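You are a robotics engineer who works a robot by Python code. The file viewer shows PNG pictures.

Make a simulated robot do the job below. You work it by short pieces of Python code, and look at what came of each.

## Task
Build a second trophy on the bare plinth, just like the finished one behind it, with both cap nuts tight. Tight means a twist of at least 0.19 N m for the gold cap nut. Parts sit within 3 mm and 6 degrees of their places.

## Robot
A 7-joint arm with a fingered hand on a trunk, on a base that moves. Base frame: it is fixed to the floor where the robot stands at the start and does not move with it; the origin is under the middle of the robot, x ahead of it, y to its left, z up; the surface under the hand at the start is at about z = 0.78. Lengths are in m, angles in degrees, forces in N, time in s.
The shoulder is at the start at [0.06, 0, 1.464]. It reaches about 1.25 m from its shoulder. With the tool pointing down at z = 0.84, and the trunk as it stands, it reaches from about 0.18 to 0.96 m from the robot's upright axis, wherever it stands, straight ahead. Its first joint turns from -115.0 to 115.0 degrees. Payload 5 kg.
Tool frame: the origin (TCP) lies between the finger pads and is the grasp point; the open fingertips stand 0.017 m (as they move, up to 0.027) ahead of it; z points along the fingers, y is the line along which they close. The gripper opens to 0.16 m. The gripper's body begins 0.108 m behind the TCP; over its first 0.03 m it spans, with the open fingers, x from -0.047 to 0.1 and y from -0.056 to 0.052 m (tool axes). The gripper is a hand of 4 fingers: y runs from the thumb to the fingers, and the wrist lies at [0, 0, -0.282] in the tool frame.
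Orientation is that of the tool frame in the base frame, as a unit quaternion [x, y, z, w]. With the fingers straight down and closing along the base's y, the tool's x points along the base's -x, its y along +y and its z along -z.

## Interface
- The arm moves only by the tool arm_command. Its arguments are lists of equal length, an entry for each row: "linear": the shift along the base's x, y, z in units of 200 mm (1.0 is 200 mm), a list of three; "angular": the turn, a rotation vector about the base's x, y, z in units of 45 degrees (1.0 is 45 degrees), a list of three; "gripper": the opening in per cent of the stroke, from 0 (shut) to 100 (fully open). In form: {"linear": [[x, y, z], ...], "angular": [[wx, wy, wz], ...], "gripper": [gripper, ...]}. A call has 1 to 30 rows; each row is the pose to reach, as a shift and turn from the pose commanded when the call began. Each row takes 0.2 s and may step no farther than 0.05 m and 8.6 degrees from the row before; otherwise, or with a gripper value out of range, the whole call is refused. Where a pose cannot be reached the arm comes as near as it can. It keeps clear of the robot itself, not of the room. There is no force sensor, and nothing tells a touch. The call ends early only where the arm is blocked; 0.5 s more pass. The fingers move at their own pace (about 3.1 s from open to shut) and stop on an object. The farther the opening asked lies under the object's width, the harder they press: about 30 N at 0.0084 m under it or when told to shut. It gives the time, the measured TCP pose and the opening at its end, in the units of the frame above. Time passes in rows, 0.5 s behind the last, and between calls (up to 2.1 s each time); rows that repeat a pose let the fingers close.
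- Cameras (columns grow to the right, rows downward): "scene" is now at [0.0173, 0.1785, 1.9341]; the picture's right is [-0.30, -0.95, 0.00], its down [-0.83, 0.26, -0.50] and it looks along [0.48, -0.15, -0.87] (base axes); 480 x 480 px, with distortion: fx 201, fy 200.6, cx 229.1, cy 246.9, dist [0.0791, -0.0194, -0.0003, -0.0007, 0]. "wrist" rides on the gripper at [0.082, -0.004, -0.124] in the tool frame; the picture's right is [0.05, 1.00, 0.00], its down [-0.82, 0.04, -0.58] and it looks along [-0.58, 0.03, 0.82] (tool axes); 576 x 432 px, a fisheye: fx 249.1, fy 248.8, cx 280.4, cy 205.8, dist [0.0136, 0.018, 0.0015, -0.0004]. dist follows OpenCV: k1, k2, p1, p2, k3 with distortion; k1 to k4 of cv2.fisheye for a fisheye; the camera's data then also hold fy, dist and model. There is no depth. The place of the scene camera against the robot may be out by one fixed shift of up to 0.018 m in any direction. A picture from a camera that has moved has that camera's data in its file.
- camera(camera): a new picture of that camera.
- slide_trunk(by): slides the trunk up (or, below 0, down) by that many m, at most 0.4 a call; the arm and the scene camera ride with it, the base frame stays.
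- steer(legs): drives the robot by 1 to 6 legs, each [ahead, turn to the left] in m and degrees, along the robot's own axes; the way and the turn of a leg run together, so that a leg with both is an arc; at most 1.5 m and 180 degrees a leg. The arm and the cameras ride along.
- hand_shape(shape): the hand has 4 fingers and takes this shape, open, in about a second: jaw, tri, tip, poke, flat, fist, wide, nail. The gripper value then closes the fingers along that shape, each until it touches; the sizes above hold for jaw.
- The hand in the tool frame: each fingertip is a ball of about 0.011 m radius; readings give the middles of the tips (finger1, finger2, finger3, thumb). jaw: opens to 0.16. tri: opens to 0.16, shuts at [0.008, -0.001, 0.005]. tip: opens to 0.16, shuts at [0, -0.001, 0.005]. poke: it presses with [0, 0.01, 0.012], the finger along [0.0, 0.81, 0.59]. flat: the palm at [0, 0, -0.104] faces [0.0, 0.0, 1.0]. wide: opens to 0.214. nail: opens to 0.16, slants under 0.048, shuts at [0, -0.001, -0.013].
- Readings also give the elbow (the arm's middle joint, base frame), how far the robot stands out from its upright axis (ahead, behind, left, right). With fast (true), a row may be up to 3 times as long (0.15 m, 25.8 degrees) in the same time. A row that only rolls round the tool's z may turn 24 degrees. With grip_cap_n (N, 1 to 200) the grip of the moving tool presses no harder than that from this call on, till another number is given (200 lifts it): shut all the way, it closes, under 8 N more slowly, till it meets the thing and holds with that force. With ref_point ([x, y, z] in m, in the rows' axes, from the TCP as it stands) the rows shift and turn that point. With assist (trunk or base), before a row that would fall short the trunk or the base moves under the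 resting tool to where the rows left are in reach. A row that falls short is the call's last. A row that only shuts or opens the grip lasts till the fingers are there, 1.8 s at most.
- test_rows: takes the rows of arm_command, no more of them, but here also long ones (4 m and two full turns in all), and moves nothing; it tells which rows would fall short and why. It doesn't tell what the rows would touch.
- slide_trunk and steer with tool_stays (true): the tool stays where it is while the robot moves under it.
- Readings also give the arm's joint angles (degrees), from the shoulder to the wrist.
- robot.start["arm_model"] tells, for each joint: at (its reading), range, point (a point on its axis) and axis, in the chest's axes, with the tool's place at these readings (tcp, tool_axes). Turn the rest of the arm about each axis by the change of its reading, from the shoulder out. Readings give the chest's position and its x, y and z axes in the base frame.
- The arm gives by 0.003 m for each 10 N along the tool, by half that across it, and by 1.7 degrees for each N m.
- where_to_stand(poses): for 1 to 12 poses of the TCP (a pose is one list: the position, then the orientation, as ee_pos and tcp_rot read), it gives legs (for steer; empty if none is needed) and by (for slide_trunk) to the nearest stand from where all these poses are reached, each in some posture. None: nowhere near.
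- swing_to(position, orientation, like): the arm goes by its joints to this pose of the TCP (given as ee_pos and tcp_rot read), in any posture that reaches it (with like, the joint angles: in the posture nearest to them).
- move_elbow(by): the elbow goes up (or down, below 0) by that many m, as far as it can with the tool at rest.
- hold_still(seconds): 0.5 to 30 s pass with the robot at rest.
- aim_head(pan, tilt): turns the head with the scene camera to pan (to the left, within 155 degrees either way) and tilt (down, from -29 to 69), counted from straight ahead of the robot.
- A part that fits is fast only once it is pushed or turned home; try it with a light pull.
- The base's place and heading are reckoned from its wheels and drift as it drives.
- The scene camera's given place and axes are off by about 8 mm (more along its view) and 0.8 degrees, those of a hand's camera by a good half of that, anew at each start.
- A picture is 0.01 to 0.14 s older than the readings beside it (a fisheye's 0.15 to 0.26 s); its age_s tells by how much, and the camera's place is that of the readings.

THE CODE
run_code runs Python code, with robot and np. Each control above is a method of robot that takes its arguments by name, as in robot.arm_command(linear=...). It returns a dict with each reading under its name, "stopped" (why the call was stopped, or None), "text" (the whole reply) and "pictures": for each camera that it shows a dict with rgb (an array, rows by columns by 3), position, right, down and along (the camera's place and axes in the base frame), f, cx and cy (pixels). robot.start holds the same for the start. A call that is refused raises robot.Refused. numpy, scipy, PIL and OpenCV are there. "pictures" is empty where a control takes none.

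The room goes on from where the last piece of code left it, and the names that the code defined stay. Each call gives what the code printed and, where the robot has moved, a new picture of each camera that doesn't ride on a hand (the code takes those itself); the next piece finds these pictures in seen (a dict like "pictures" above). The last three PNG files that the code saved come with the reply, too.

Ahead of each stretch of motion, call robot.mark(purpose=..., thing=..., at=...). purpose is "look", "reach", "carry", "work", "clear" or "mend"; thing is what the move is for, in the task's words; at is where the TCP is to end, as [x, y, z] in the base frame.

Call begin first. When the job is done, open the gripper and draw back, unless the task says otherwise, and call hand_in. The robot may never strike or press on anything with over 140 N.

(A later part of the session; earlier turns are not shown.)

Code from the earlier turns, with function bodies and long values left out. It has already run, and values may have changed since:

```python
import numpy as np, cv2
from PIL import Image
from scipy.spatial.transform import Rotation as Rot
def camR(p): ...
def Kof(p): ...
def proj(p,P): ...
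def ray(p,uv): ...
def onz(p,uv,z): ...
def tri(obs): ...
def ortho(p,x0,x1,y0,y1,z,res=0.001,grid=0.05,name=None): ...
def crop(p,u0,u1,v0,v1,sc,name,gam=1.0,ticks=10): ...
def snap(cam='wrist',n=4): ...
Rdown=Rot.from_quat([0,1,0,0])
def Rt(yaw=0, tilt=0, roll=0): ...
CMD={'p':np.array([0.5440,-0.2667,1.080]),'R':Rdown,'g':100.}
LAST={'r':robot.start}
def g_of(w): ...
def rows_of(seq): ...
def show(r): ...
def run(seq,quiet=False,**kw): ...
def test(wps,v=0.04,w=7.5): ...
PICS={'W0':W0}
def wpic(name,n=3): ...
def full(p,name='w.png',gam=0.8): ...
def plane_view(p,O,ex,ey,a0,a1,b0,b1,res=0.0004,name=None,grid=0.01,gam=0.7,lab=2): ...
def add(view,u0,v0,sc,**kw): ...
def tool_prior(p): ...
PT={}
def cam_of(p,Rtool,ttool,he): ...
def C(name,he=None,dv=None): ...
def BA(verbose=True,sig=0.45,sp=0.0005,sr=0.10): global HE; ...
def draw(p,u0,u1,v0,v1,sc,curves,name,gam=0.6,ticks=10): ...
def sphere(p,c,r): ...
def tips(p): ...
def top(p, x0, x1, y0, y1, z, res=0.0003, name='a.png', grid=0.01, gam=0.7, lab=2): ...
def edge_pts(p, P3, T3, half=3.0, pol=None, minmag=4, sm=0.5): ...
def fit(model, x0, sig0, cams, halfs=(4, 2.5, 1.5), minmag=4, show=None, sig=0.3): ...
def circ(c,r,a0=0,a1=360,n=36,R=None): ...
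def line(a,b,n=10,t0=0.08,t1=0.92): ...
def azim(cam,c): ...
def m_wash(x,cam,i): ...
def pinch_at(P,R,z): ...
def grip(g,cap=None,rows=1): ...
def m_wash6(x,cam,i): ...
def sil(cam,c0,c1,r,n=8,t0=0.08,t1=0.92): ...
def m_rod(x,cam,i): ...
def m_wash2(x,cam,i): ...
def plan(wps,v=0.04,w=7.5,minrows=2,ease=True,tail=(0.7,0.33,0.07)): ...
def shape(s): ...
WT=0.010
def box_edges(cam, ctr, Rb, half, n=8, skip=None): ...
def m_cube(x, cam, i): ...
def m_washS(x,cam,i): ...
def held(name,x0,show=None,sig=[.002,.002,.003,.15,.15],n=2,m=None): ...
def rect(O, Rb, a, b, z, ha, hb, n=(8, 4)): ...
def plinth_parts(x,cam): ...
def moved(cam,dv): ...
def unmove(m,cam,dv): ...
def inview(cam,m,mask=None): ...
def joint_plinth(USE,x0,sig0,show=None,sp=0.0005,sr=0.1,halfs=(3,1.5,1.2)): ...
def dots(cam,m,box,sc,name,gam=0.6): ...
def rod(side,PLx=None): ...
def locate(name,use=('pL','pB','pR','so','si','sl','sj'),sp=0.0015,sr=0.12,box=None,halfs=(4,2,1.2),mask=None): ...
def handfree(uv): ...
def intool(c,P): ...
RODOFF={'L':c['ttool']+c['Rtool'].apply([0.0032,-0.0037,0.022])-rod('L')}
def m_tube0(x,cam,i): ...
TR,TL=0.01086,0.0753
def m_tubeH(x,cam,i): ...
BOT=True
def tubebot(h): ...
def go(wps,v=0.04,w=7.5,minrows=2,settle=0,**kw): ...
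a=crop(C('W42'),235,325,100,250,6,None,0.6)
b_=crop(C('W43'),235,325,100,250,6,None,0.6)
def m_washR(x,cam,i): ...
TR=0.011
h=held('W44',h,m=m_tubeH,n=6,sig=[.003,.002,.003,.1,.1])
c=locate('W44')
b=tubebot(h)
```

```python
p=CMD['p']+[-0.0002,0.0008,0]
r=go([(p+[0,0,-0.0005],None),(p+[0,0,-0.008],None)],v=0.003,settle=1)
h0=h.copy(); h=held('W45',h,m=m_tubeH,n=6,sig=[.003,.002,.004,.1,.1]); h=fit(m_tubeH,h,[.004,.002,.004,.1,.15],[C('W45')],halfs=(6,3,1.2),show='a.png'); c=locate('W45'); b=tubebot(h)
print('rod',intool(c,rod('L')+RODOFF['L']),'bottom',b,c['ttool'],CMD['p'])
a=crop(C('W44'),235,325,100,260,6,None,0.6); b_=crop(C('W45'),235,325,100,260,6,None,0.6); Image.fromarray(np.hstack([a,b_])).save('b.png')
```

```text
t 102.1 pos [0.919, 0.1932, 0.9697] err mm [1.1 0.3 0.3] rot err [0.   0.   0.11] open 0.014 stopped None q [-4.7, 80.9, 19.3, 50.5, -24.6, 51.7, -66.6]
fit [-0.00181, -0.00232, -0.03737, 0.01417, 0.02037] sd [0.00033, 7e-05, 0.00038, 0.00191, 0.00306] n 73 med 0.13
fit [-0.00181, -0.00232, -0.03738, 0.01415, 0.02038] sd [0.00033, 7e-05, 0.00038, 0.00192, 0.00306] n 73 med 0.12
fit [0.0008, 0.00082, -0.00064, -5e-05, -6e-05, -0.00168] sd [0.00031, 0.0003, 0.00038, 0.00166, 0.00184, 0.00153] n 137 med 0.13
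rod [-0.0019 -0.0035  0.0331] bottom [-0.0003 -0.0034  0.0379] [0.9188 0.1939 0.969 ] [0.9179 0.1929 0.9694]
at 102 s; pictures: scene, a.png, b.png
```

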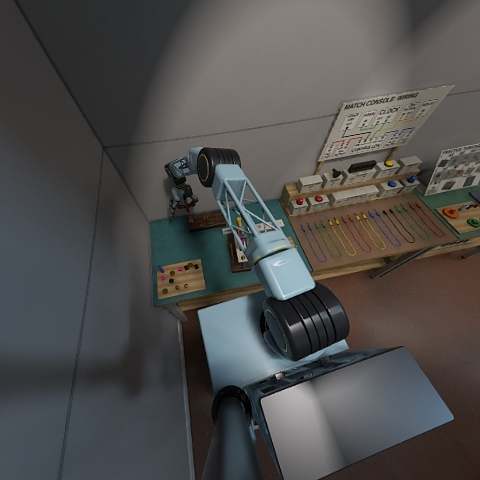

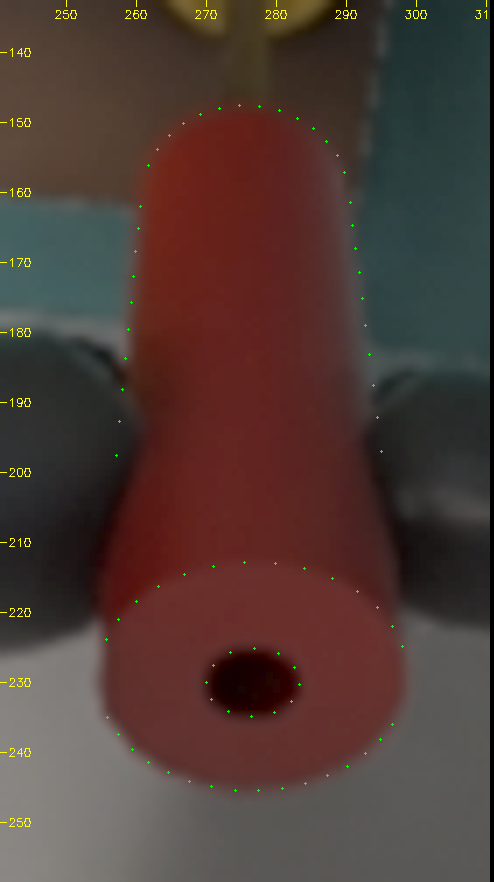

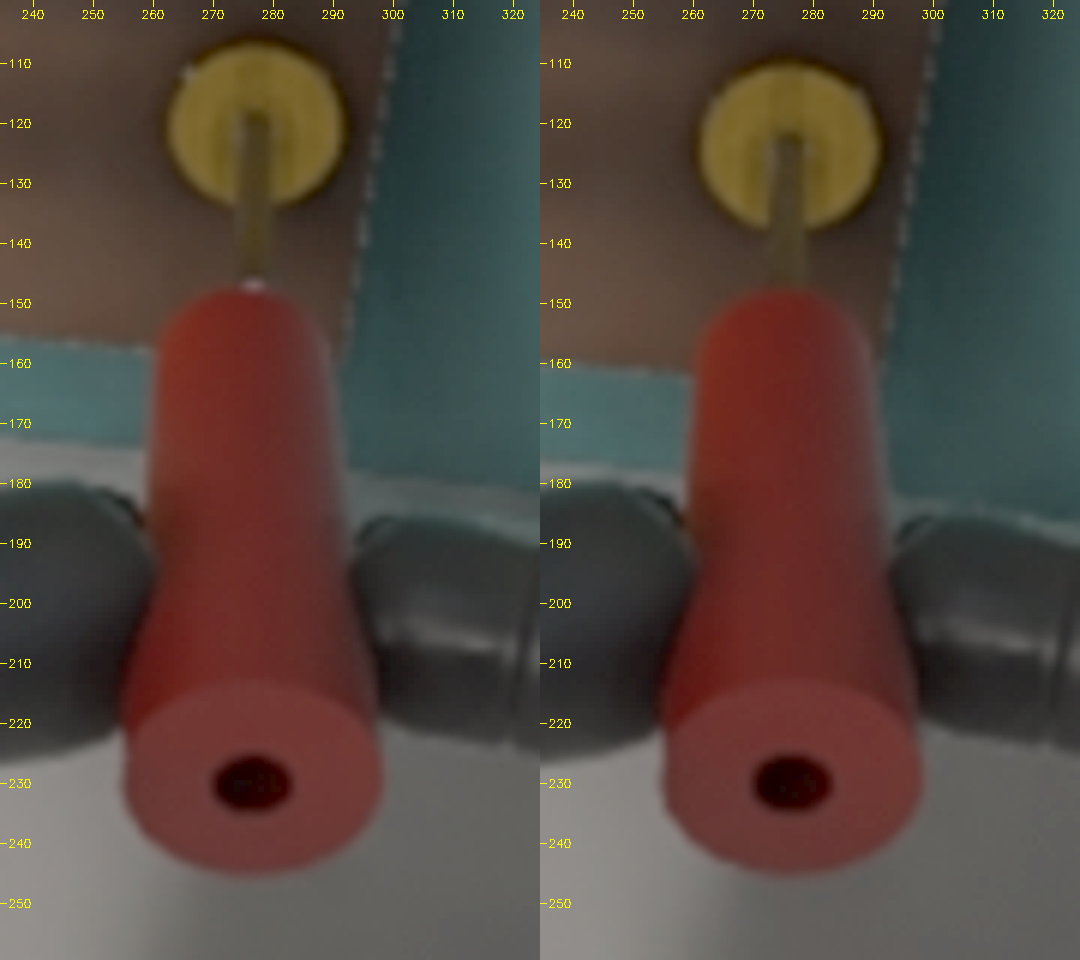

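```python
RODOFF['L']=np.array([-0.0006,0.0003,0.0022])
robot.mark(purpose='carry',thing='red column',at=[0.918,0.192,0.876])
p=CMD['p']+[0.0002,-0.0008,0]; p[2]=0.8355+0.0379+0.0025
r=go([(p+[0,0,0.055],None),(p,None)],v=0.02)
robot.mark(purpose='clear',thing='red column',at=[p[0],p[1],0.96])
r=grip(g_of(0.036))
wpic('W46',2); crop(C('W46'),180,380,90,300,5,'a.png',0.6)
c=C('W40'); xw=fit(m_wash2,[0.608,0.266,0.802,0.0156,0.01,0.00325],[.003,.003,.0003,1e-5,1e-5,1e-5],[C('W40')],halfs=(4,2,1.2),minmag=3)
R=Rt(94); tgt=np.array([xw[0],xw[1],0.825])+R.apply([0,0.002,0])
robot.mark(purpose='reach',thing='gold washer',at=[xw[0],xw[1],0.7935])
r=go([(p+[0,0,0.075],None),(p+[-0.06,0.012,0.095],Rt(10)),([0.66,0.26,0.915],Rt(85)),(tgt+[0,0,0.03],R),(tgt,R)],v=[0.035,0.04,0.045,0.035,0.02],settle=1)
W47=wpic('W47',4); full(W47)
```

```text
t 103.7 pos [0.9188, 0.1922, 0.8764] err mm [0.7 0.1 0.5] rot err [0.   0.   0.11] open 0.015 stopped None q [-6.2, 91.5, 18.9, 39.6, -24.4, 51.5, -68.7]
t 105.6 pos [0.919, 0.1923, 0.8764] err mm [0.9 0.2 0.5] rot err [0.   0.   0.11] open 0.036 stopped None q [-6.2, 91.4, 18.9, 39.7, -24.5, 51.4, -68.6]
[[0.0304, 0.1222, -0.0125], [-0.0004, 0.0269, -0.0123], [-0.0301, 0.1197, -0.0108], [0.0002, -0.0309, -0.014]]
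fit [0.60741, 0.26572, 0.80209, 0.0156, 0.01, 0.00325] sd [0.00016, 0.00015, 0.00029, 1e-05, 1e-05, 1e-05] n 57 med 0.23
t 110.0 pos [0.605, 0.2657, 0.8237] err mm [-0.4  0.1 -1.3] rot err [-0.   -0.    0.05] open 0.0357 stopped None q [-13.8, 76.4, 14.7, 96.3, -62.5, 16.1, -105.1]
at 110 s; pictures: scene, a.png, w.png
```

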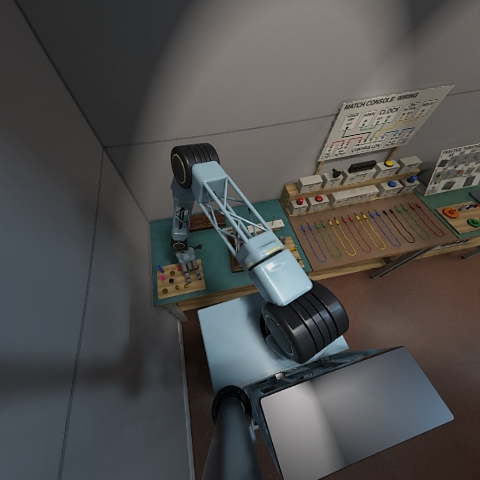

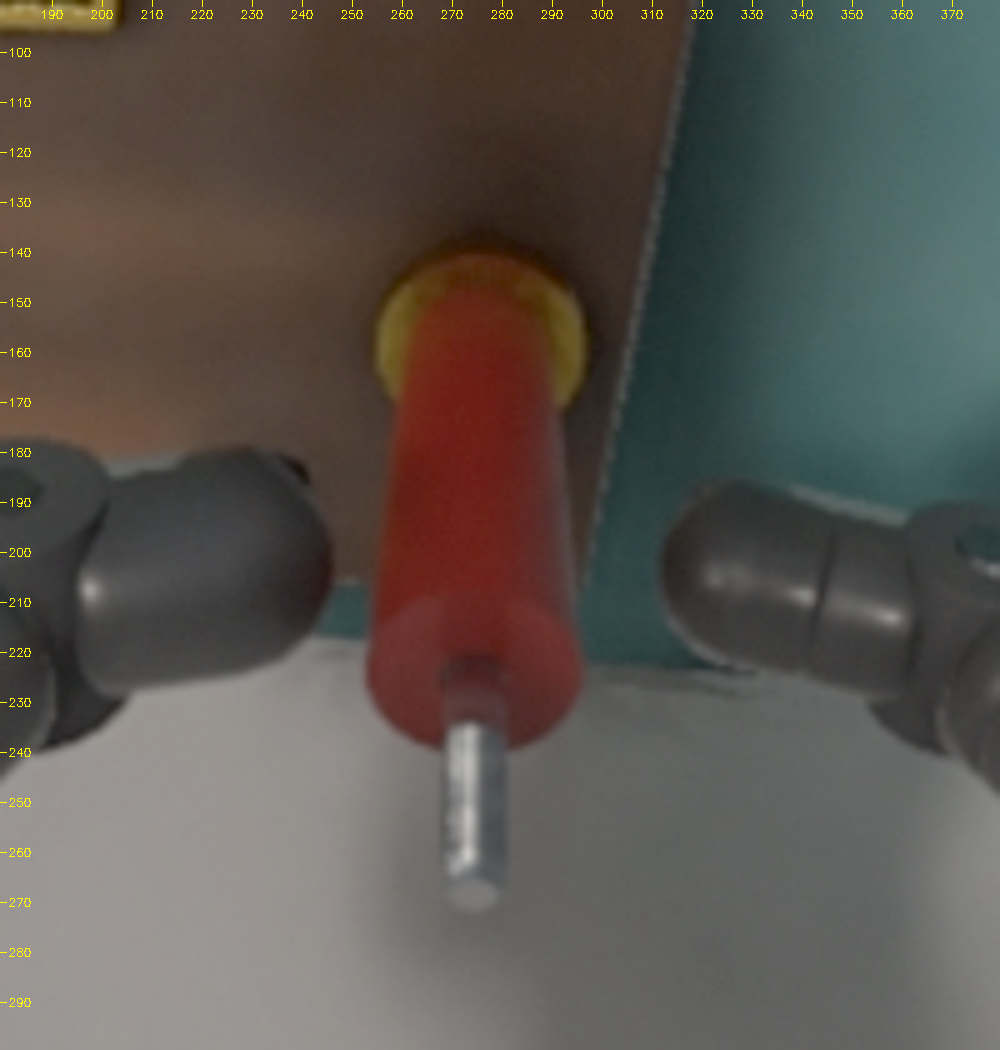

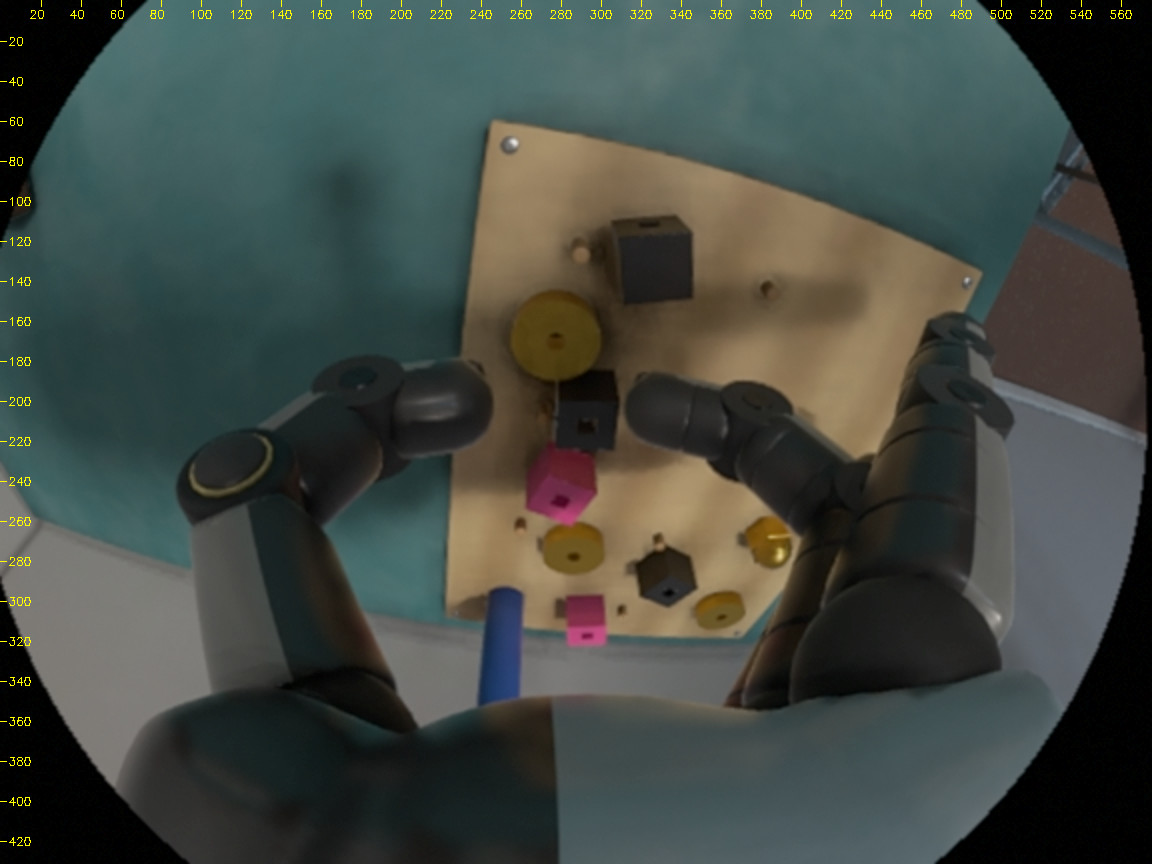

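```python
c=C('W47')
xw=fit(m_wash2,xw,[.003,.003,.0003,1e-5,1e-5,1e-5],[c],halfs=(3,2,1.2),minmag=3); t=intool(c,xw[:3]); print(t)
xb=fit(m_cube,[0.5945,0.2925,0.8139,3,0.01125,0.00337],[.002,.002,.0003,10,1e-5,1e-5],[c],halfs=(4,2,1.5),minmag=2.5,show='c.png'); tb=intool(c,xb[:3]); print(tb)
def hop(t,tb_world,R2,mid_yaw=None,lift=0.823):
    R=CMD['R']; p=CMD['p']+R.apply([t[0],t[1]+0.002,0]); off=CMD['p']-C(CUR)['ttool']; p[2]=0.7935
    go([(p+[0,0,0.014],R),(p,R)],v=0.012)
    h=held('tmp',[0,-0.002,-0.009,0,0],sig=[.002,.002,.001,.01,.01],m=m_wash6)
    assert abs(h[0])<0.002
    q=np.array([tb_world[0],tb_world[1],0.8158])-R2.apply([h[0],-0.0026,0])
    r=grip(0,12,rows=2); assert 0.017<r['opening']<0.026
    Rm=Rot.concatenate([R,R2]).mean()
    r=go([(p+[0,0,0.024],R),(0.5*(p+q)*[1,1,0]+[0,0,lift],Rm),(q+[0,0,0.005],R2),(q,R2)],v=[0.012,0.02,0.02,0.006],w=8.2)
    r=grip(g_of(0.040))
    wpic('hop',3); crop(C('hop'),200,360,140,250,7,'b.png',0.6)
    return fit(m_wash6,[0,-0.002,-0.009,0,0],[.003,.003,.001,.01,.01],[C('hop')],halfs=(4,2,1.5),minmag=2.5)
CUR='W47'
robot.mark(purpose='carry',thing='gold washer',at=[xb[0],xb[1],0.8158])
h=hop(t,xb,Rt(112))
```

```text
fit [0.60716, 0.26642, 0.80202, 0.0156, 0.01, 0.00325] sd [9e-05, 0.00015, 0.00027, 1e-05, 1e-05, 1e-05] n 62 med 0.10
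[-0.0001 -0.0018  0.0222]
fit [0.59305, 0.2929, 0.81381, 7.28254, 0.01125, 0.00337] sd [0.00014, 0.00025, 0.00029, 0.97953, 1e-05, 1e-05] n 44 med 0.50
[-0.0275  0.0104  0.0104]
t 111.3 pos [0.6044, 0.2664, 0.7938] err mm [-0.9  0.8  0.3] rot err [ 0.08  0.08 -0.03] open 0.0357 stopped None q [-14.5, 79.8, 13.8, 93.3, -62.9, 15.3, -104.8]
fit [0.00024, -0.00194, -0.00968, -0.00353, -0.00654] sd [0.00025, 9e-05, 0.00042, 0.0084, 0.00739] n 65 med 0.13
t 112.8 pos [0.6052, 0.2658, 0.7944] err mm [-0.1  0.2  0.9] rot err [-0.   -0.    0.05] open 0.0227 stopped None q [-14.5, 79.7, 13.8, 93.4, -62.9, 15.3, -104.9]
[[0.03, 0.1178, -0.0085], [-0.0005, 0.0191, -0.0123], [-0.0301, 0.1148, -0.0061], [0.0, -0.0267, -0.0134]]
t 114.9 pos [0.5912, 0.2909, 0.8169] err mm [ 0.6 -1.2  1.1] rot err [ 0.22  0.13 -0.08] open 0.0201 stopped None q [-14.4, 77.9, 17.3, 95.6, -67.9, 18.2, -116.9]
t 116.7 pos [0.5908, 0.2943, 0.8157] err mm [ 0.2  2.2 -0.1] rot err [ 0.22  0.13 -0.08] open 0.0393 stopped None q [-14.5, 78.1, 17.2, 95.5, -68.0, 18.1, -116.7]
[[0.0298, 0.1244, -0.0155], [0.0002, 0.0318, -0.0128], [-0.0307, 0.1239, -0.0151], [0.0006, -0.0324, -0.0141]]
fit [-0.00032, -0.0024, -0.0103, 0.00181, 0.00202] sd [0.00026, 0.0001, 0.00043, 0.00849, 0.00739] n 65 med 0.15
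at 117 s; pictures: scene, c.png, b.png
```

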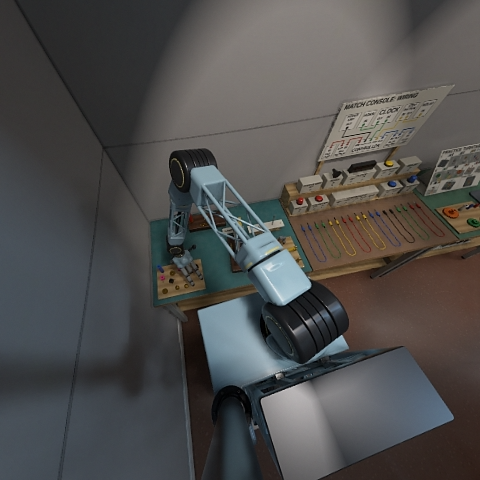

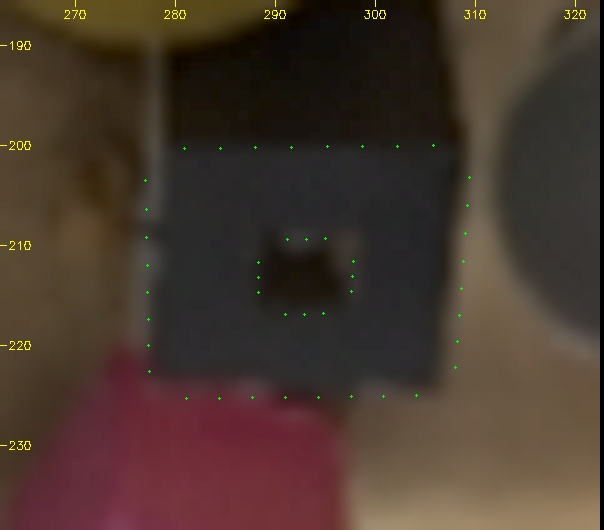

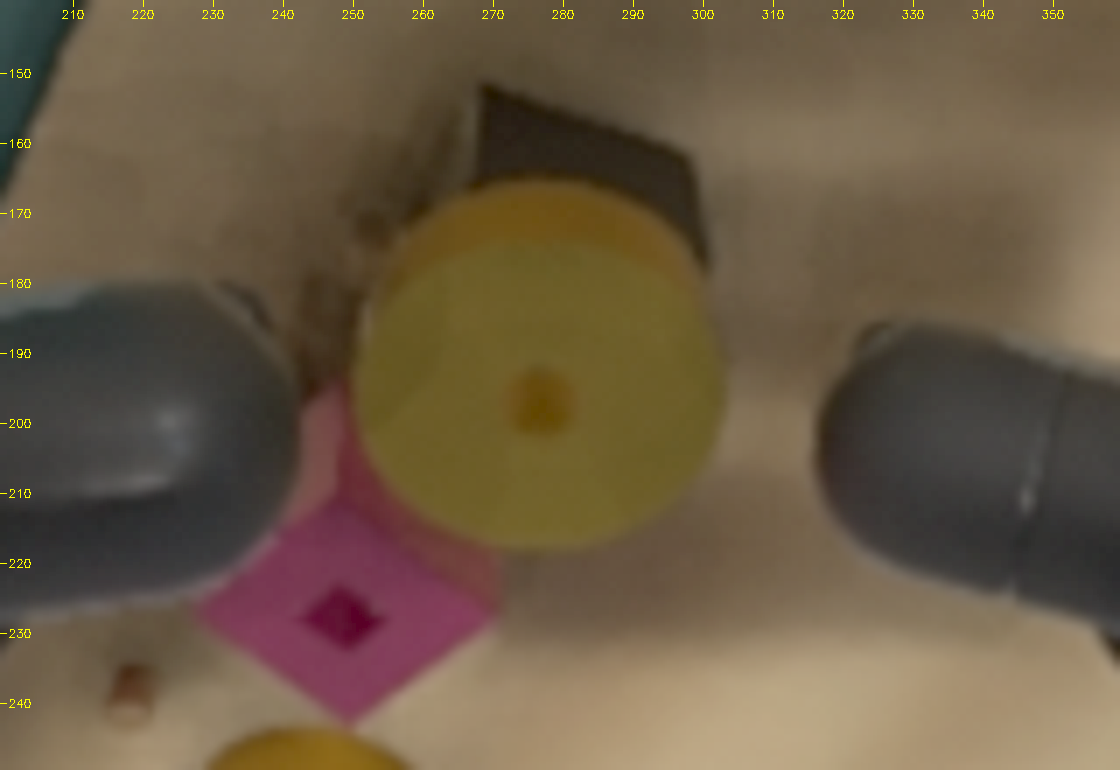

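```python
def regrip(h):
    R=CMD['R']; p=CMD['p']+R.apply([h[0],0,h[2]+0.0210])
    go([(p,R)],v=0.006,quiet=True); r=grip(0,6,rows=3); assert 0.021<r['opening']<0.028
    return held('tmp',[0,-0.002,-0.021,0,0],sig=[.002,.002,.001,.02,.02])
def tip_of(side): return rod(side)+RODOFF[side]
h=regrip(h)
tgt=tip_of('L')+[h[0]-0.0012,-h[1]-0.0007,0.008+h[2]+0.010]
robot.mark(purpose='carry',thing='gold washer',at=[tgt[0],tgt[1],0.905])
p=CMD['p']
r=go([(p+[0.005,0,0.06],Rt(108)),([0.72,0.26,0.955],Rt(60)),(tgt+[-0.025,0.006,0.035],Rt(5)),(tgt+[0,0,0.018],Rt(0)),(tgt,Rt(0))],v=[0.025,0.04,0.04,0.025,0.015],settle=1)
h=held('W48',h,n=4,sig=[.002,.002,.0006,.05,.05]); c=locate('W48',box=(0,340,30,240)); print('rod',intool(c,tip_of('L')),c['ttool'],CMD['p'])
```

```text
t 119.4 pos [0.591, 0.2914, 0.8056] err mm [ 0.6 -1.   0.5] rot err [ 0.22  0.13 -0.08] open 0.0238 stopped None q [-14.8, 79.1, 16.8, 94.6, -68.2, 17.7, -116.6]
[[0.0301, 0.1031, 0.0017], [0.0003, 0.0205, -0.0123], [-0.0296, 0.1027, 0.0005], [-0.0006, -0.0269, -0.013]]
fit [-0.00053, -0.00223, -0.02055, 0.00266, 0.00798] sd [0.00025, 7e-05, 0.00038, 0.01012, 0.00855] n 76 med 0.13
t 124.5 pos [0.9177, 0.1915, 0.9344] err mm [-0.2 -0.5 -0.6] rot err [ 0.   -0.11  0.11] open 0.0235 stopped None q [-5.6, 84.0, 17.6, 47.9, -22.9, 50.5, -67.6]
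fit [-0.00076, -0.00206, -0.02007, 0.00398, 0.00776] sd [0.00025, 7e-05, 0.00038, 0.01131, 0.00887] n 73 med 0.09
fit [0.00079, 0.00121, -0.00029, 0.00085, 0.00013, -0.00188] sd [0.00026, 0.00026, 0.00039, 0.00166, 0.00191, 0.00161] n 120 med 0.14
rod [-0.0015 -0.0025 -0.003 ] [0.9182 0.193  0.9346] [0.9179 0.192  0.935 ]
at 124 s; pictures: scene, loc.png
```

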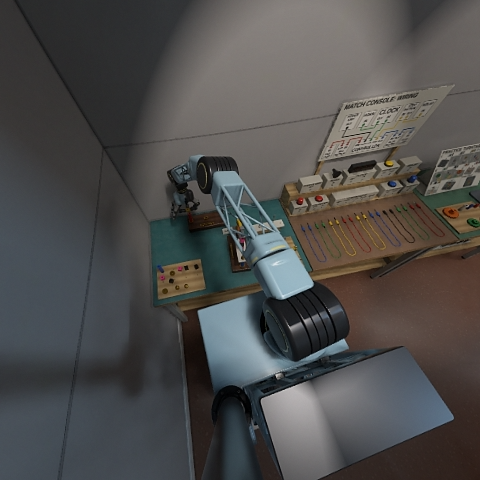

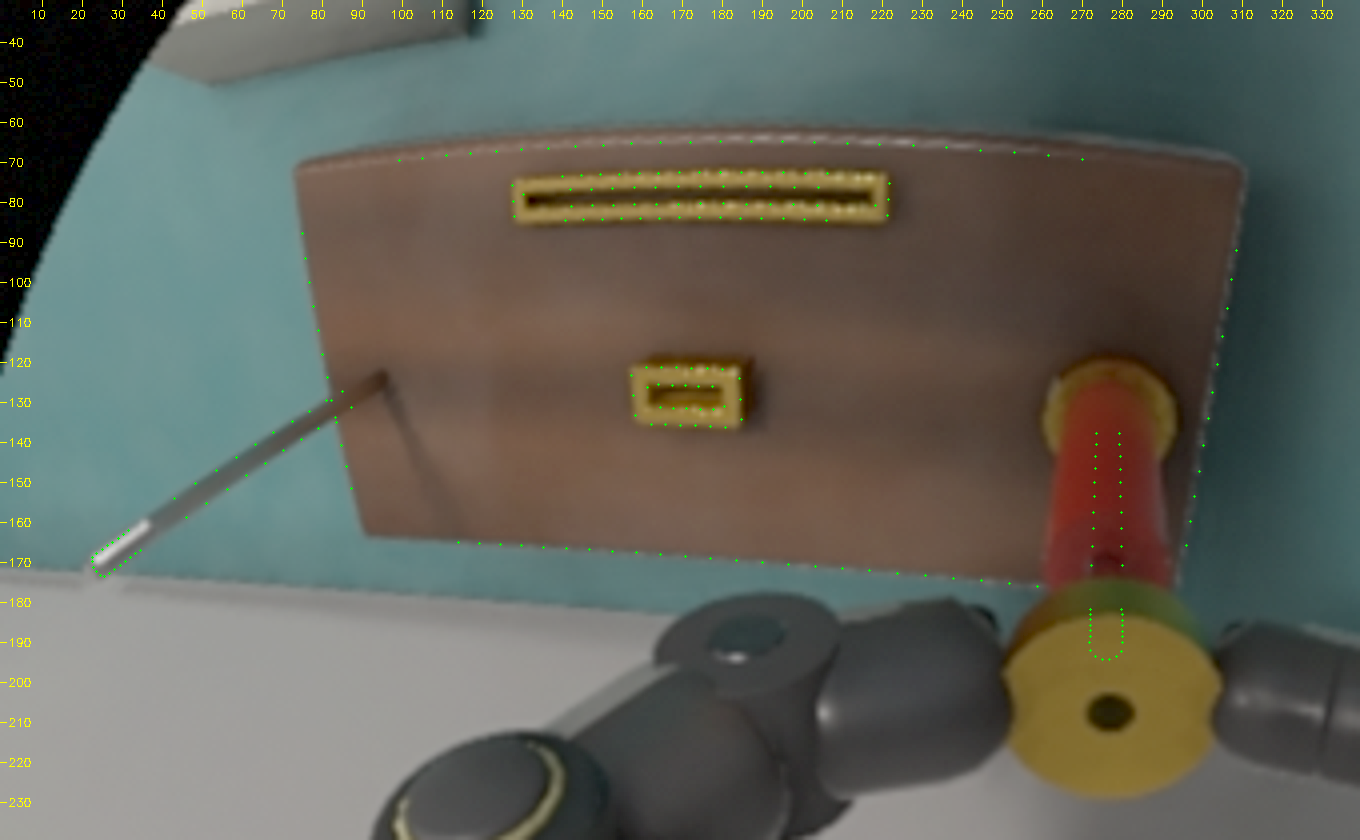

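```python
def wbot(h): return np.array(h[:3])+Rot.from_rotvec([h[3],h[4],0]).apply([0,0,WT])
def align(meas,e0,gap_end=0.0015,tol=0.00055,maxit=4):
    # meas() -> error vector (target - part) in tool frame
    e=e0
    for it in range(maxit):
        lat=np.hypot(e[0],e[1]); print('err',np.round(e*1000,2))
        if lat<tol and e[2]<gap_end+0.003: return e
        dz=max(0,e[2]-gap_end) if it>0 or lat<0.002 else max(0,e[2]-gap_end-0.002)
        d=CMD['R'].apply([e[0],e[1],0])*0.85; d[2]=-dz
        go([(CMD['p']+d,None)],v=0.004,settle=1,quiet=True); e=meas()
    print('err',np.round(e*1000,2)); return e
def meas_w(side,use=('pL','pB','pR','so','si','sl','sj')):
    def f():
        global h
        h=held('al',[h[0],h[1],HZ,h[3],h[4]],n=4,sig=[.002,.002,.0004,.05,.05]); c=locate('al',use); return intool(c,tip_of(side))-wbot(h)
    return f
HZ=-0.0205
e=align(meas_w('L'),intool(c,tip_of('L'))-wbot(h))
if np.hypot(*e[:2])<0.0007:
    d=CMD['R'].apply([e[0],e[1],0])*0.6; d[2]=-(e[2]+0.004); h0=h.copy()
    r=go([(CMD['p']+d,None)],v=0.003,settle=1)
    h=held('W49',h,n=3,show='a.png'); print('shift',(h-h0)[:3]*1000)
```

```text
err [-0.84 -0.38  7.1 ]
fit [-0.00064, -0.00208, -0.02024, 0.00452, 0.00846] sd [0.00021, 7e-05, 0.0003, 0.01115, 0.00812] n 76 med 0.11
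fit [0.00065, 0.00044, 0.00015, -0.00016, -7e-05, -0.00132] sd [0.00025, 0.00025, 0.00038, 0.00164, 0.00191, 0.00159] n 119 med 0.12
err [0.   0.2  2.04]
t 126.5 pos [0.9186, 0.1923, 0.9241] err mm [-0.1  0.5  0.7] rot err [ 0.   -0.11  0.11] open 0.0236 stopped None q [-5.8, 85.4, 17.6, 46.2, -22.9, 50.7, -67.9]
fit [-0.00107, -0.00206, -0.01961, 0.00593, 0.00056] sd [0.0003, 7e-05, 0.00046, 0.01184, 0.00985] n 75 med 0.14
shift [-0.4245  0.0158  0.6222]
at 127 s; pictures: scene, a.png
```

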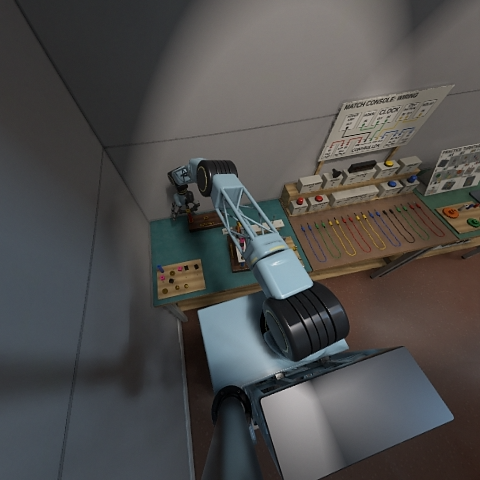

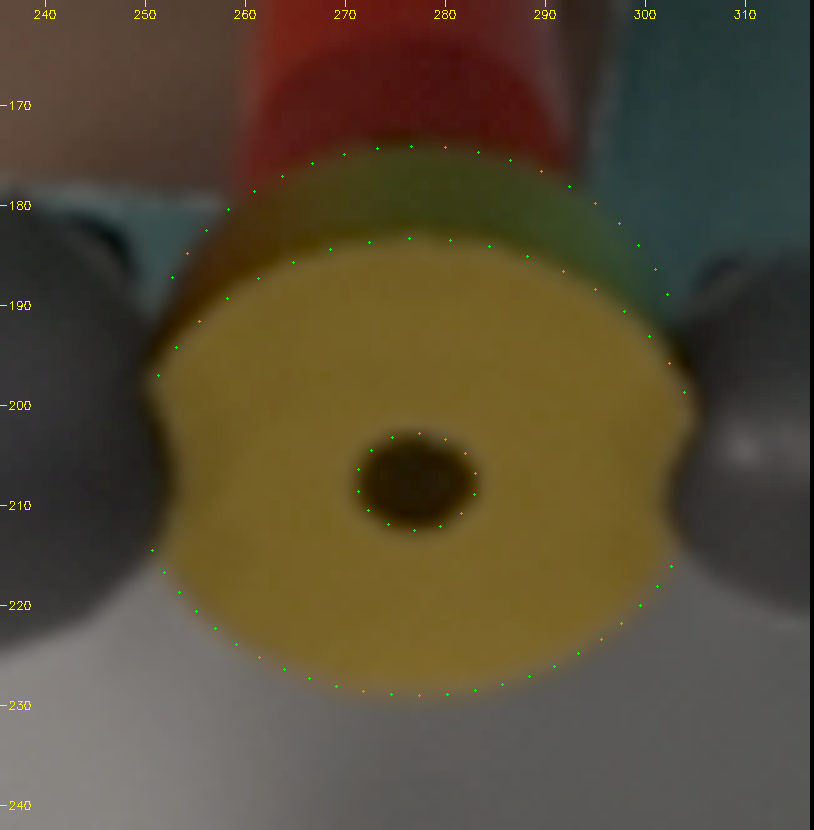

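```python
def yaw_of(R): y=R.apply([0,1,0]); return np.degrees(np.arctan2(-y[0],y[1]))
def lev(R):
    y=R.apply([0,1,0]); return Rt(yaw_of(R))
def levc(cam,tilt=None):
    t=TILT if tilt is None else tilt; return cam['Rtool']*Rot.from_euler('y',t,degrees=True)
TILT=0
def intool(c,P): return levc(c).inv().apply(np.array(P)-c['ttool'])
def Rl(): return CMD['R']*Rot.from_euler('y',TILT,degrees=True)
def wframe(x,cam):
    L=levc(cam); return L*Rot.from_rotvec([x[3],x[4],0])*Rdown.inv(), cam['ttool']+L.apply(x[:3])
def m_wash6(x,cam,i):
    Rw,ctr=wframe(x,cam); dn=Rw.apply([0,0,-WT])
    return [circ(ctr,0.0156,-48,48,18,Rw),circ(ctr,0.0156,125,235,14,Rw),circ(ctr+dn,0.0156,115,245,20,Rw),circ(ctr,0.0033,n=14,R=Rw)]
def m_washS(x,cam,i):
    Rw,ctr=wframe(x,cam); dn=Rw.apply([0,0,-WT])
    return [circ(ctr,0.0156,-70,70,24,Rw),circ(ctr,0.0156,115,245,18,Rw),circ(ctr+dn,0.0156,115,245,20,Rw),circ(ctr,0.0033,n=14,R=Rw)]
def m_tubeH(x,cam,i):
    Rw,t=wframe(x,cam); b=t+Rw.apply([0,0,-TL])
    m=[circ(t,TR,-70,70,16,Rw),circ(t,TR,110,250,14,Rw),circ(t,0.0033,n=12,R=Rw)]+sil(cam,t,b,TR,10,0.35,0.95)
    return m+([circ(b,TR,110,250,14,Rw)] if BOT else [])
p=CMD['p'].copy(); p[2]=0.902
r=go([(p,None)],v=0.012)
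robot.mark(purpose='clear',thing='gold washer',at=[p[0],p[1],0.96])
r=grip(g_of(0.040))
wpic('W50',2); crop(C('W50'),180,380,120,300,5,'a.png',0.6)
R=Rt(86,10); TILT=10; tgt=np.array([0.4848,0.4411,0.83])+R.apply([0,0.002,0.004])*[1,1,0]
robot.mark(purpose='reach',thing='gold washer',at=[0.485,0.441,0.7935])
wps=[(p+[0,0,0.05],None),(p+[-0.06,0.015,0.07],Rt(10)),([0.60,0.33,0.93],Rt(78,8),g_of(0.035)),([0.495,0.405,0.885],R)]
r=go(wps,v=[0.03,0.04,0.045,0.04]); print(r['stands out'],r['elbow'])
W51=wpic('W51',3); full(W51)
c=C('W51'); print(onz(c,[(200,300),(280,300)],0.785))
```

```text
t 127.5 pos [0.9197, 0.1912, 0.9033] err mm [ 1.  -0.6  1.3] rot err [ 0.   -0.11  0.11] open 0.024 stopped None q [-6.1, 87.9, 17.5, 43.6, -22.9, 50.7, -68.4]
t 129.4 pos [0.9198, 0.191, 0.9034] err mm [ 1.1 -0.8  1.4] rot err [ 0.   -0.11  0.11] open 0.0393 stopped None q [-6.1, 87.9, 17.5, 43.6, -22.9, 50.7, -68.4]
[[0.0305, 0.1243, -0.0139], [-0.0006, 0.0305, -0.0112], [-0.0302, 0.1242, -0.0146], [-0.0004, -0.0333, -0.0142]]
t 133.7 pos [0.4965, 0.4045, 0.8834] err mm [ 1.5 -0.5 -1.6] rot err [-0.26 -0.11 -0.24] open 0.0358 stopped None q [-34.4, 67.4, 5.8, 107.9, -54.4, -2.5, -85.0]
[0.588, 0.31, 0.453, 0.35] [0.4531, 0.2753, 1.6151]
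[[0.6883 0.8266 0.785 ]
 [0.5046 0.8125 0.785 ]]
at 134 s; pictures: scene, a.png, w.png
```

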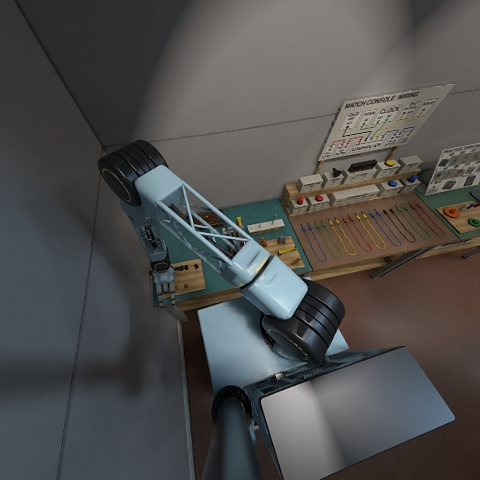

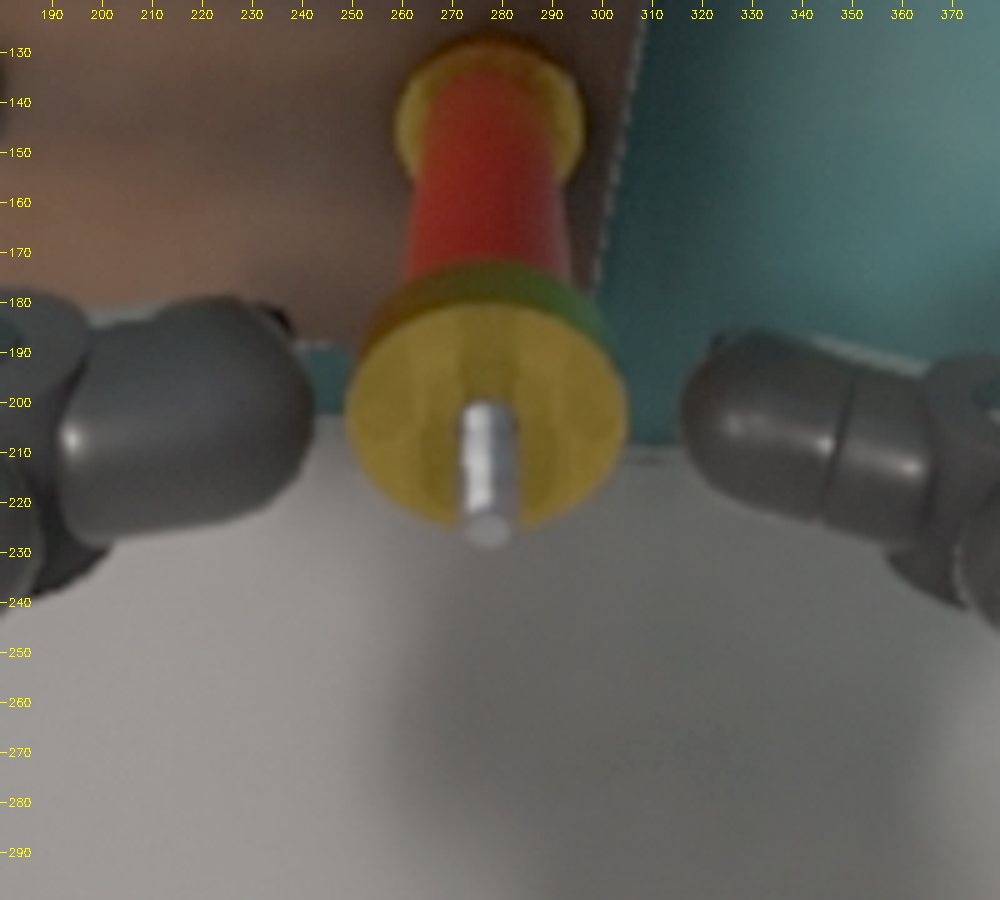

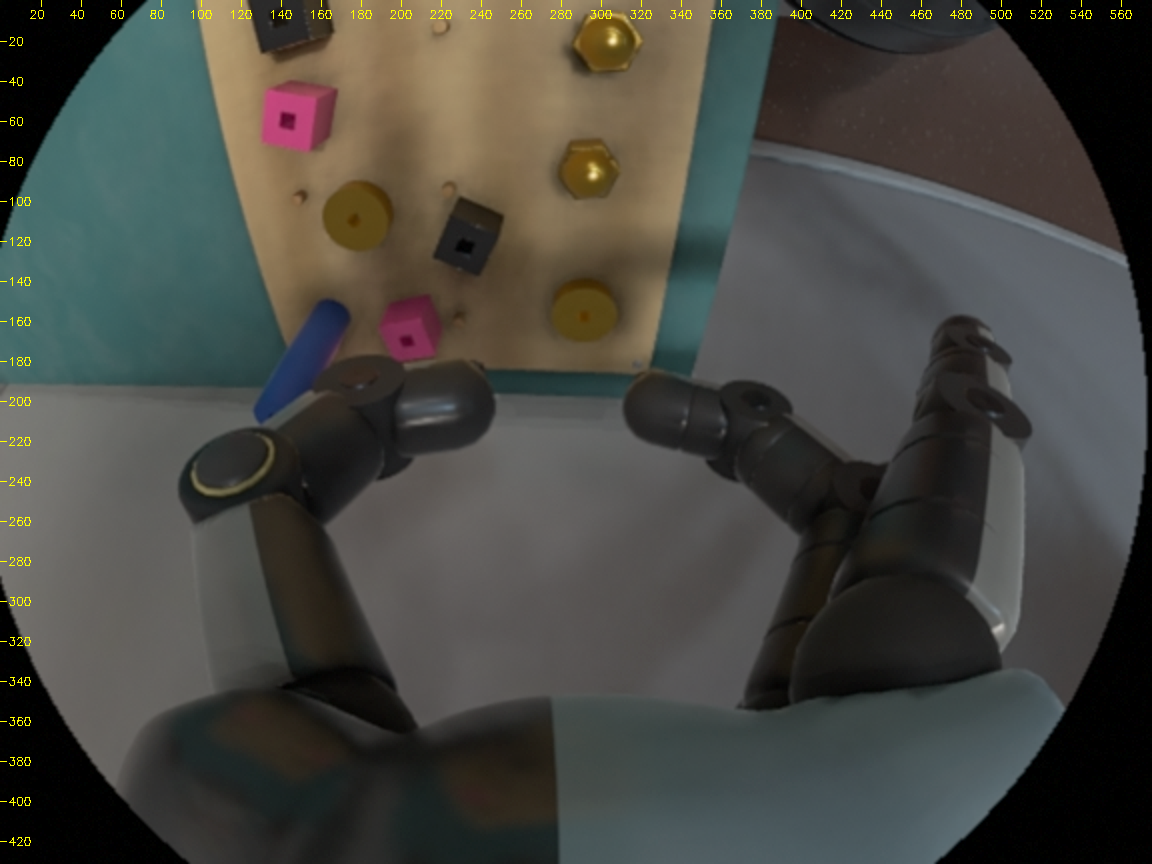

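```python
c=C('W51'); print('table edge',onz(c,[(120,193.5),(280,197),(310,198)],0.785))
xw=fit(m_wash2,np.r_[PT['wa4'][:2],0.802,0.0156,0.01,0.00325],[.003,.003,.0003,1e-5,1e-5,1e-5],[c],halfs=(4,2,1.2),minmag=3)
xb=fit(m_cube,[0.5335,0.394,0.8139,-28,0.0111,0.00337],[.002,.002,.0003,10,1e-4,1e-4],[c],halfs=(4,2,1.5),minmag=2.5,show='c.png')
tgt=np.array([xw[0],xw[1],0.812])-R.apply([0,-0.002,-0.004])*[1,1,0]
r=go([(tgt+[0,-0.003,0.03],R),(tgt,R)],v=[0.03,0.015],settle=1); print(r['stands out'])
h=held('W52',[0.0007,-0.002,0.010,0,0],sig=[.003,.003,.0006,.01,.01],m=m_wash6,show='a.png'); full(PICS['W52'])
```

```text
table edge [[0.7114 0.4936 0.785 ]
 [0.4979 0.5067 0.785 ]
 [0.4622 0.509  0.785 ]]
fit [0.48529, 0.43898, 0.80201, 0.0156, 0.01, 0.00325] sd [0.00013, 0.00021, 0.00029, 1e-05, 1e-05, 1e-05] n 67 med 0.13
fit [0.53487, 0.39404, 0.81384, -28.95897, 0.01099, 0.00334] sd [0.00013, 0.0002, 0.0003, 0.91718, 7e-05, 8e-05] n 44 med 0.12
t 135.5 pos [0.4832, 0.4393, 0.8115] err mm [-0.1 -0.5 -0.5] rot err [-0.01  0.11 -0.06] open 0.0358 stopped None q [-39.4, 75.8, 3.9, 99.9, -52.4, -4.3, -83.1]
[0.576, 0.31, 0.488, 0.35]
fit [0.00076, -0.00383, 0.0093, 0.0007, -0.00493] sd [0.00031, 9e-05, 0.00041, 0.00825, 0.00682] n 64 med 0.10
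at 136 s; pictures: scene, c.png, a.png, w.png
```

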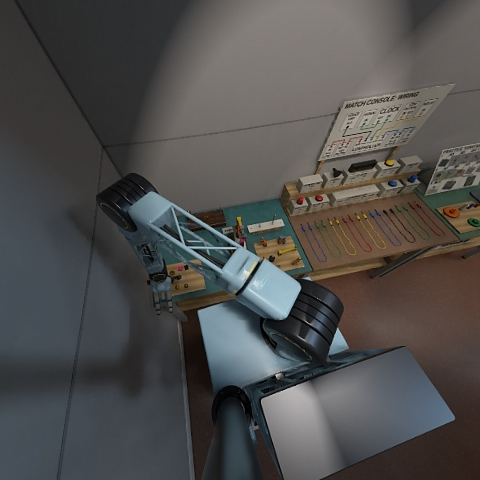

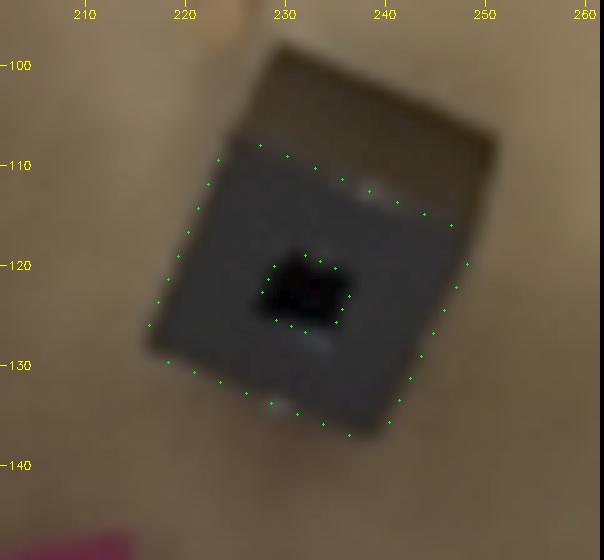

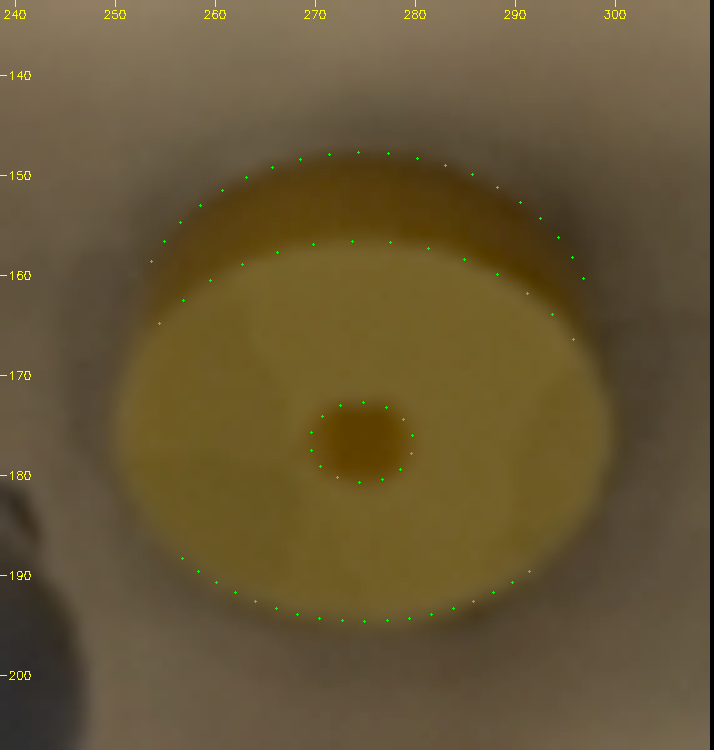

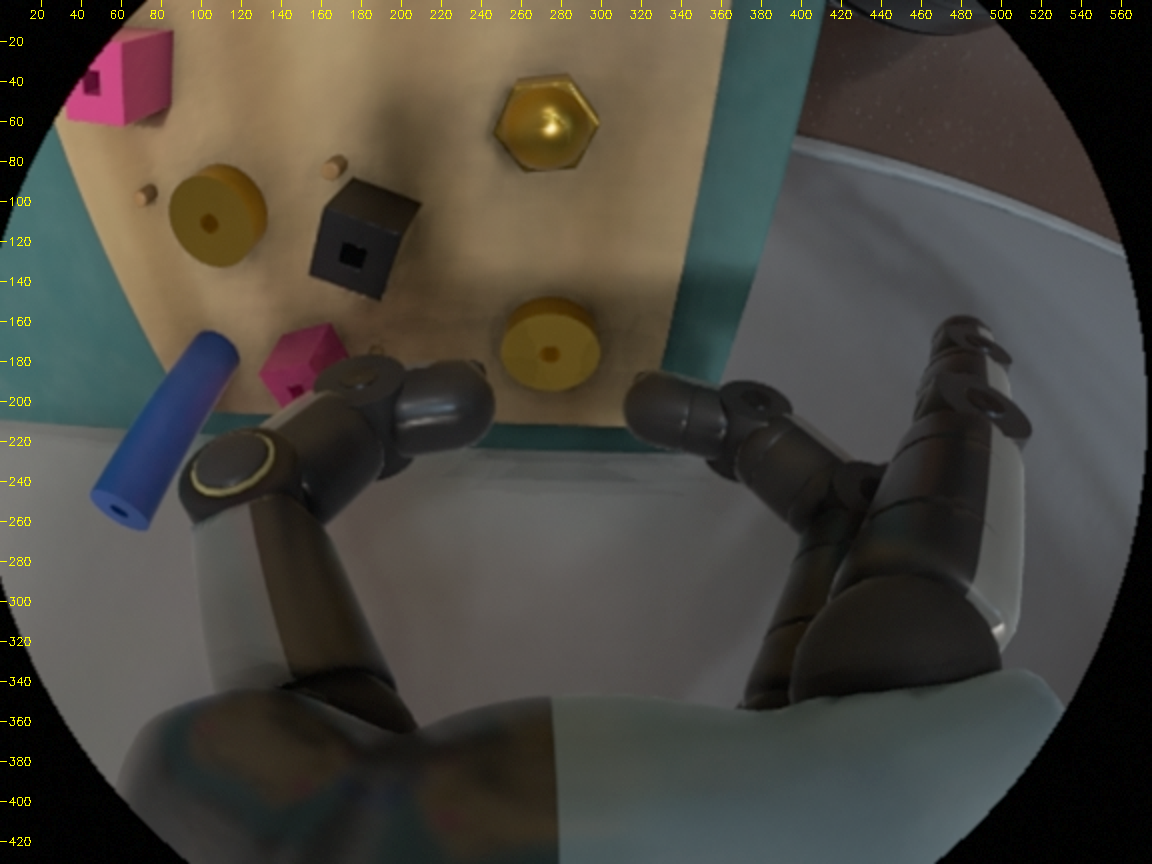

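```python
def hop(t,tb_world,R2,lift=0.823,via=None):
    R=CMD['R']; xn=0.004*np.sin(np.radians(TILT)); p=CMD['p']+Rl().apply([t[0]-xn,t[1]+0.002,0]); p[2]=0.7935
    go([(p+[0,0,0.012],R),(p,R)],v=0.012)
    h=held('tmp',[xn,-0.002,-0.009,0,0],sig=[.002,.002,.001,.01,.01],m=m_wash6)
    assert abs(h[0]-xn)<0.002
    q=np.array([tb_world[0],tb_world[1],0.8158])-(R2*Rot.from_euler('y',TILT,degrees=True)).apply([h[0],-0.0026,0])
    r=grip(0,12,rows=2); assert 0.017<r['opening']<0.026
    Rm=Rot.concatenate([R,R2]).mean(); mid=0.5*(p+q)*[1,1,0]+[0,0,lift]+(0 if via is None else np.array(via))
    r=go([(p+[0,0,0.024],R),(mid,Rm),(q+[0,0,0.005],R2),(q,R2)],v=[0.012,0.022,0.022,0.006],w=8.2)
    r=grip(g_of(0.040))
    wpic('hop',3); crop(C('hop'),200,360,140,250,7,'b.png',0.6)
    return fit(m_wash6,[xn,-0.002,-0.009,0,0],[.003,.003,.001,.01,.01],[C('hop')],halfs=(4,2,1.5),minmag=2.5)
robot.mark(purpose='carry',thing='gold washer',at=[xb[0],xb[1],0.8158])
h=hop(h,xb,Rt(80,10),via=[-0.006,-0.006,0])
```

```text
t 136.5 pos [0.4846, 0.44, 0.7933] err mm [-0.6  0.4 -0.2] rot err [-0.01  0.11 -0.06] open 0.0358 stopped None q [-39.4, 77.8, 3.8, 98.0, -52.6, -4.5, -83.1]
fit [0.00173, -0.00117, -0.00919, 0.00127, -0.00314] sd [0.00037, 9e-05, 0.00042, 0.00772, 0.00669] n 64 med 0.11
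t 138.0 pos [0.4851, 0.4398, 0.7942] err mm [-0.1  0.2  0.7] rot err [ 0.07  0.19 -0.05] open 0.0235 stopped None q [-39.5, 77.7, 3.7, 98.1, -52.6, -4.5, -83.1]
[[0.0306, 0.1149, -0.0056], [-0.0007, 0.0206, -0.0138], [-0.0296, 0.1143, -0.0065], [-0.0003, -0.0262, -0.0143]]
t 140.0 pos [0.5332, 0.3956, 0.8171] err mm [ 0.6 -0.6  1.3] rot err [ 0.01 -0.03  0.07] open 0.0201 stopped None q [-32.3, 75.3, 5.1, 99.6, -54.0, -2.9, -82.5]
t 141.8 pos [0.5325, 0.3954, 0.8155] err mm [-0.1 -0.8 -0.3] rot err [ 0.01 -0.03  0.07] open 0.0403 stopped None q [-32.5, 75.6, 4.9, 99.3, -53.9, -3.1, -82.4]
[[0.0297, 0.1235, -0.0144], [-0.0003, 0.0309, -0.0118], [-0.0302, 0.1222, -0.0119], [-0.0001, -0.0328, -0.0139]]
fit [0.00183, -0.00269, -0.01042, 0.00223, -0.00053] sd [0.0004, 8e-05, 0.00045, 0.00764, 0.00681] n 66 med 0.13
at 142 s; pictures: scene, b.png
```

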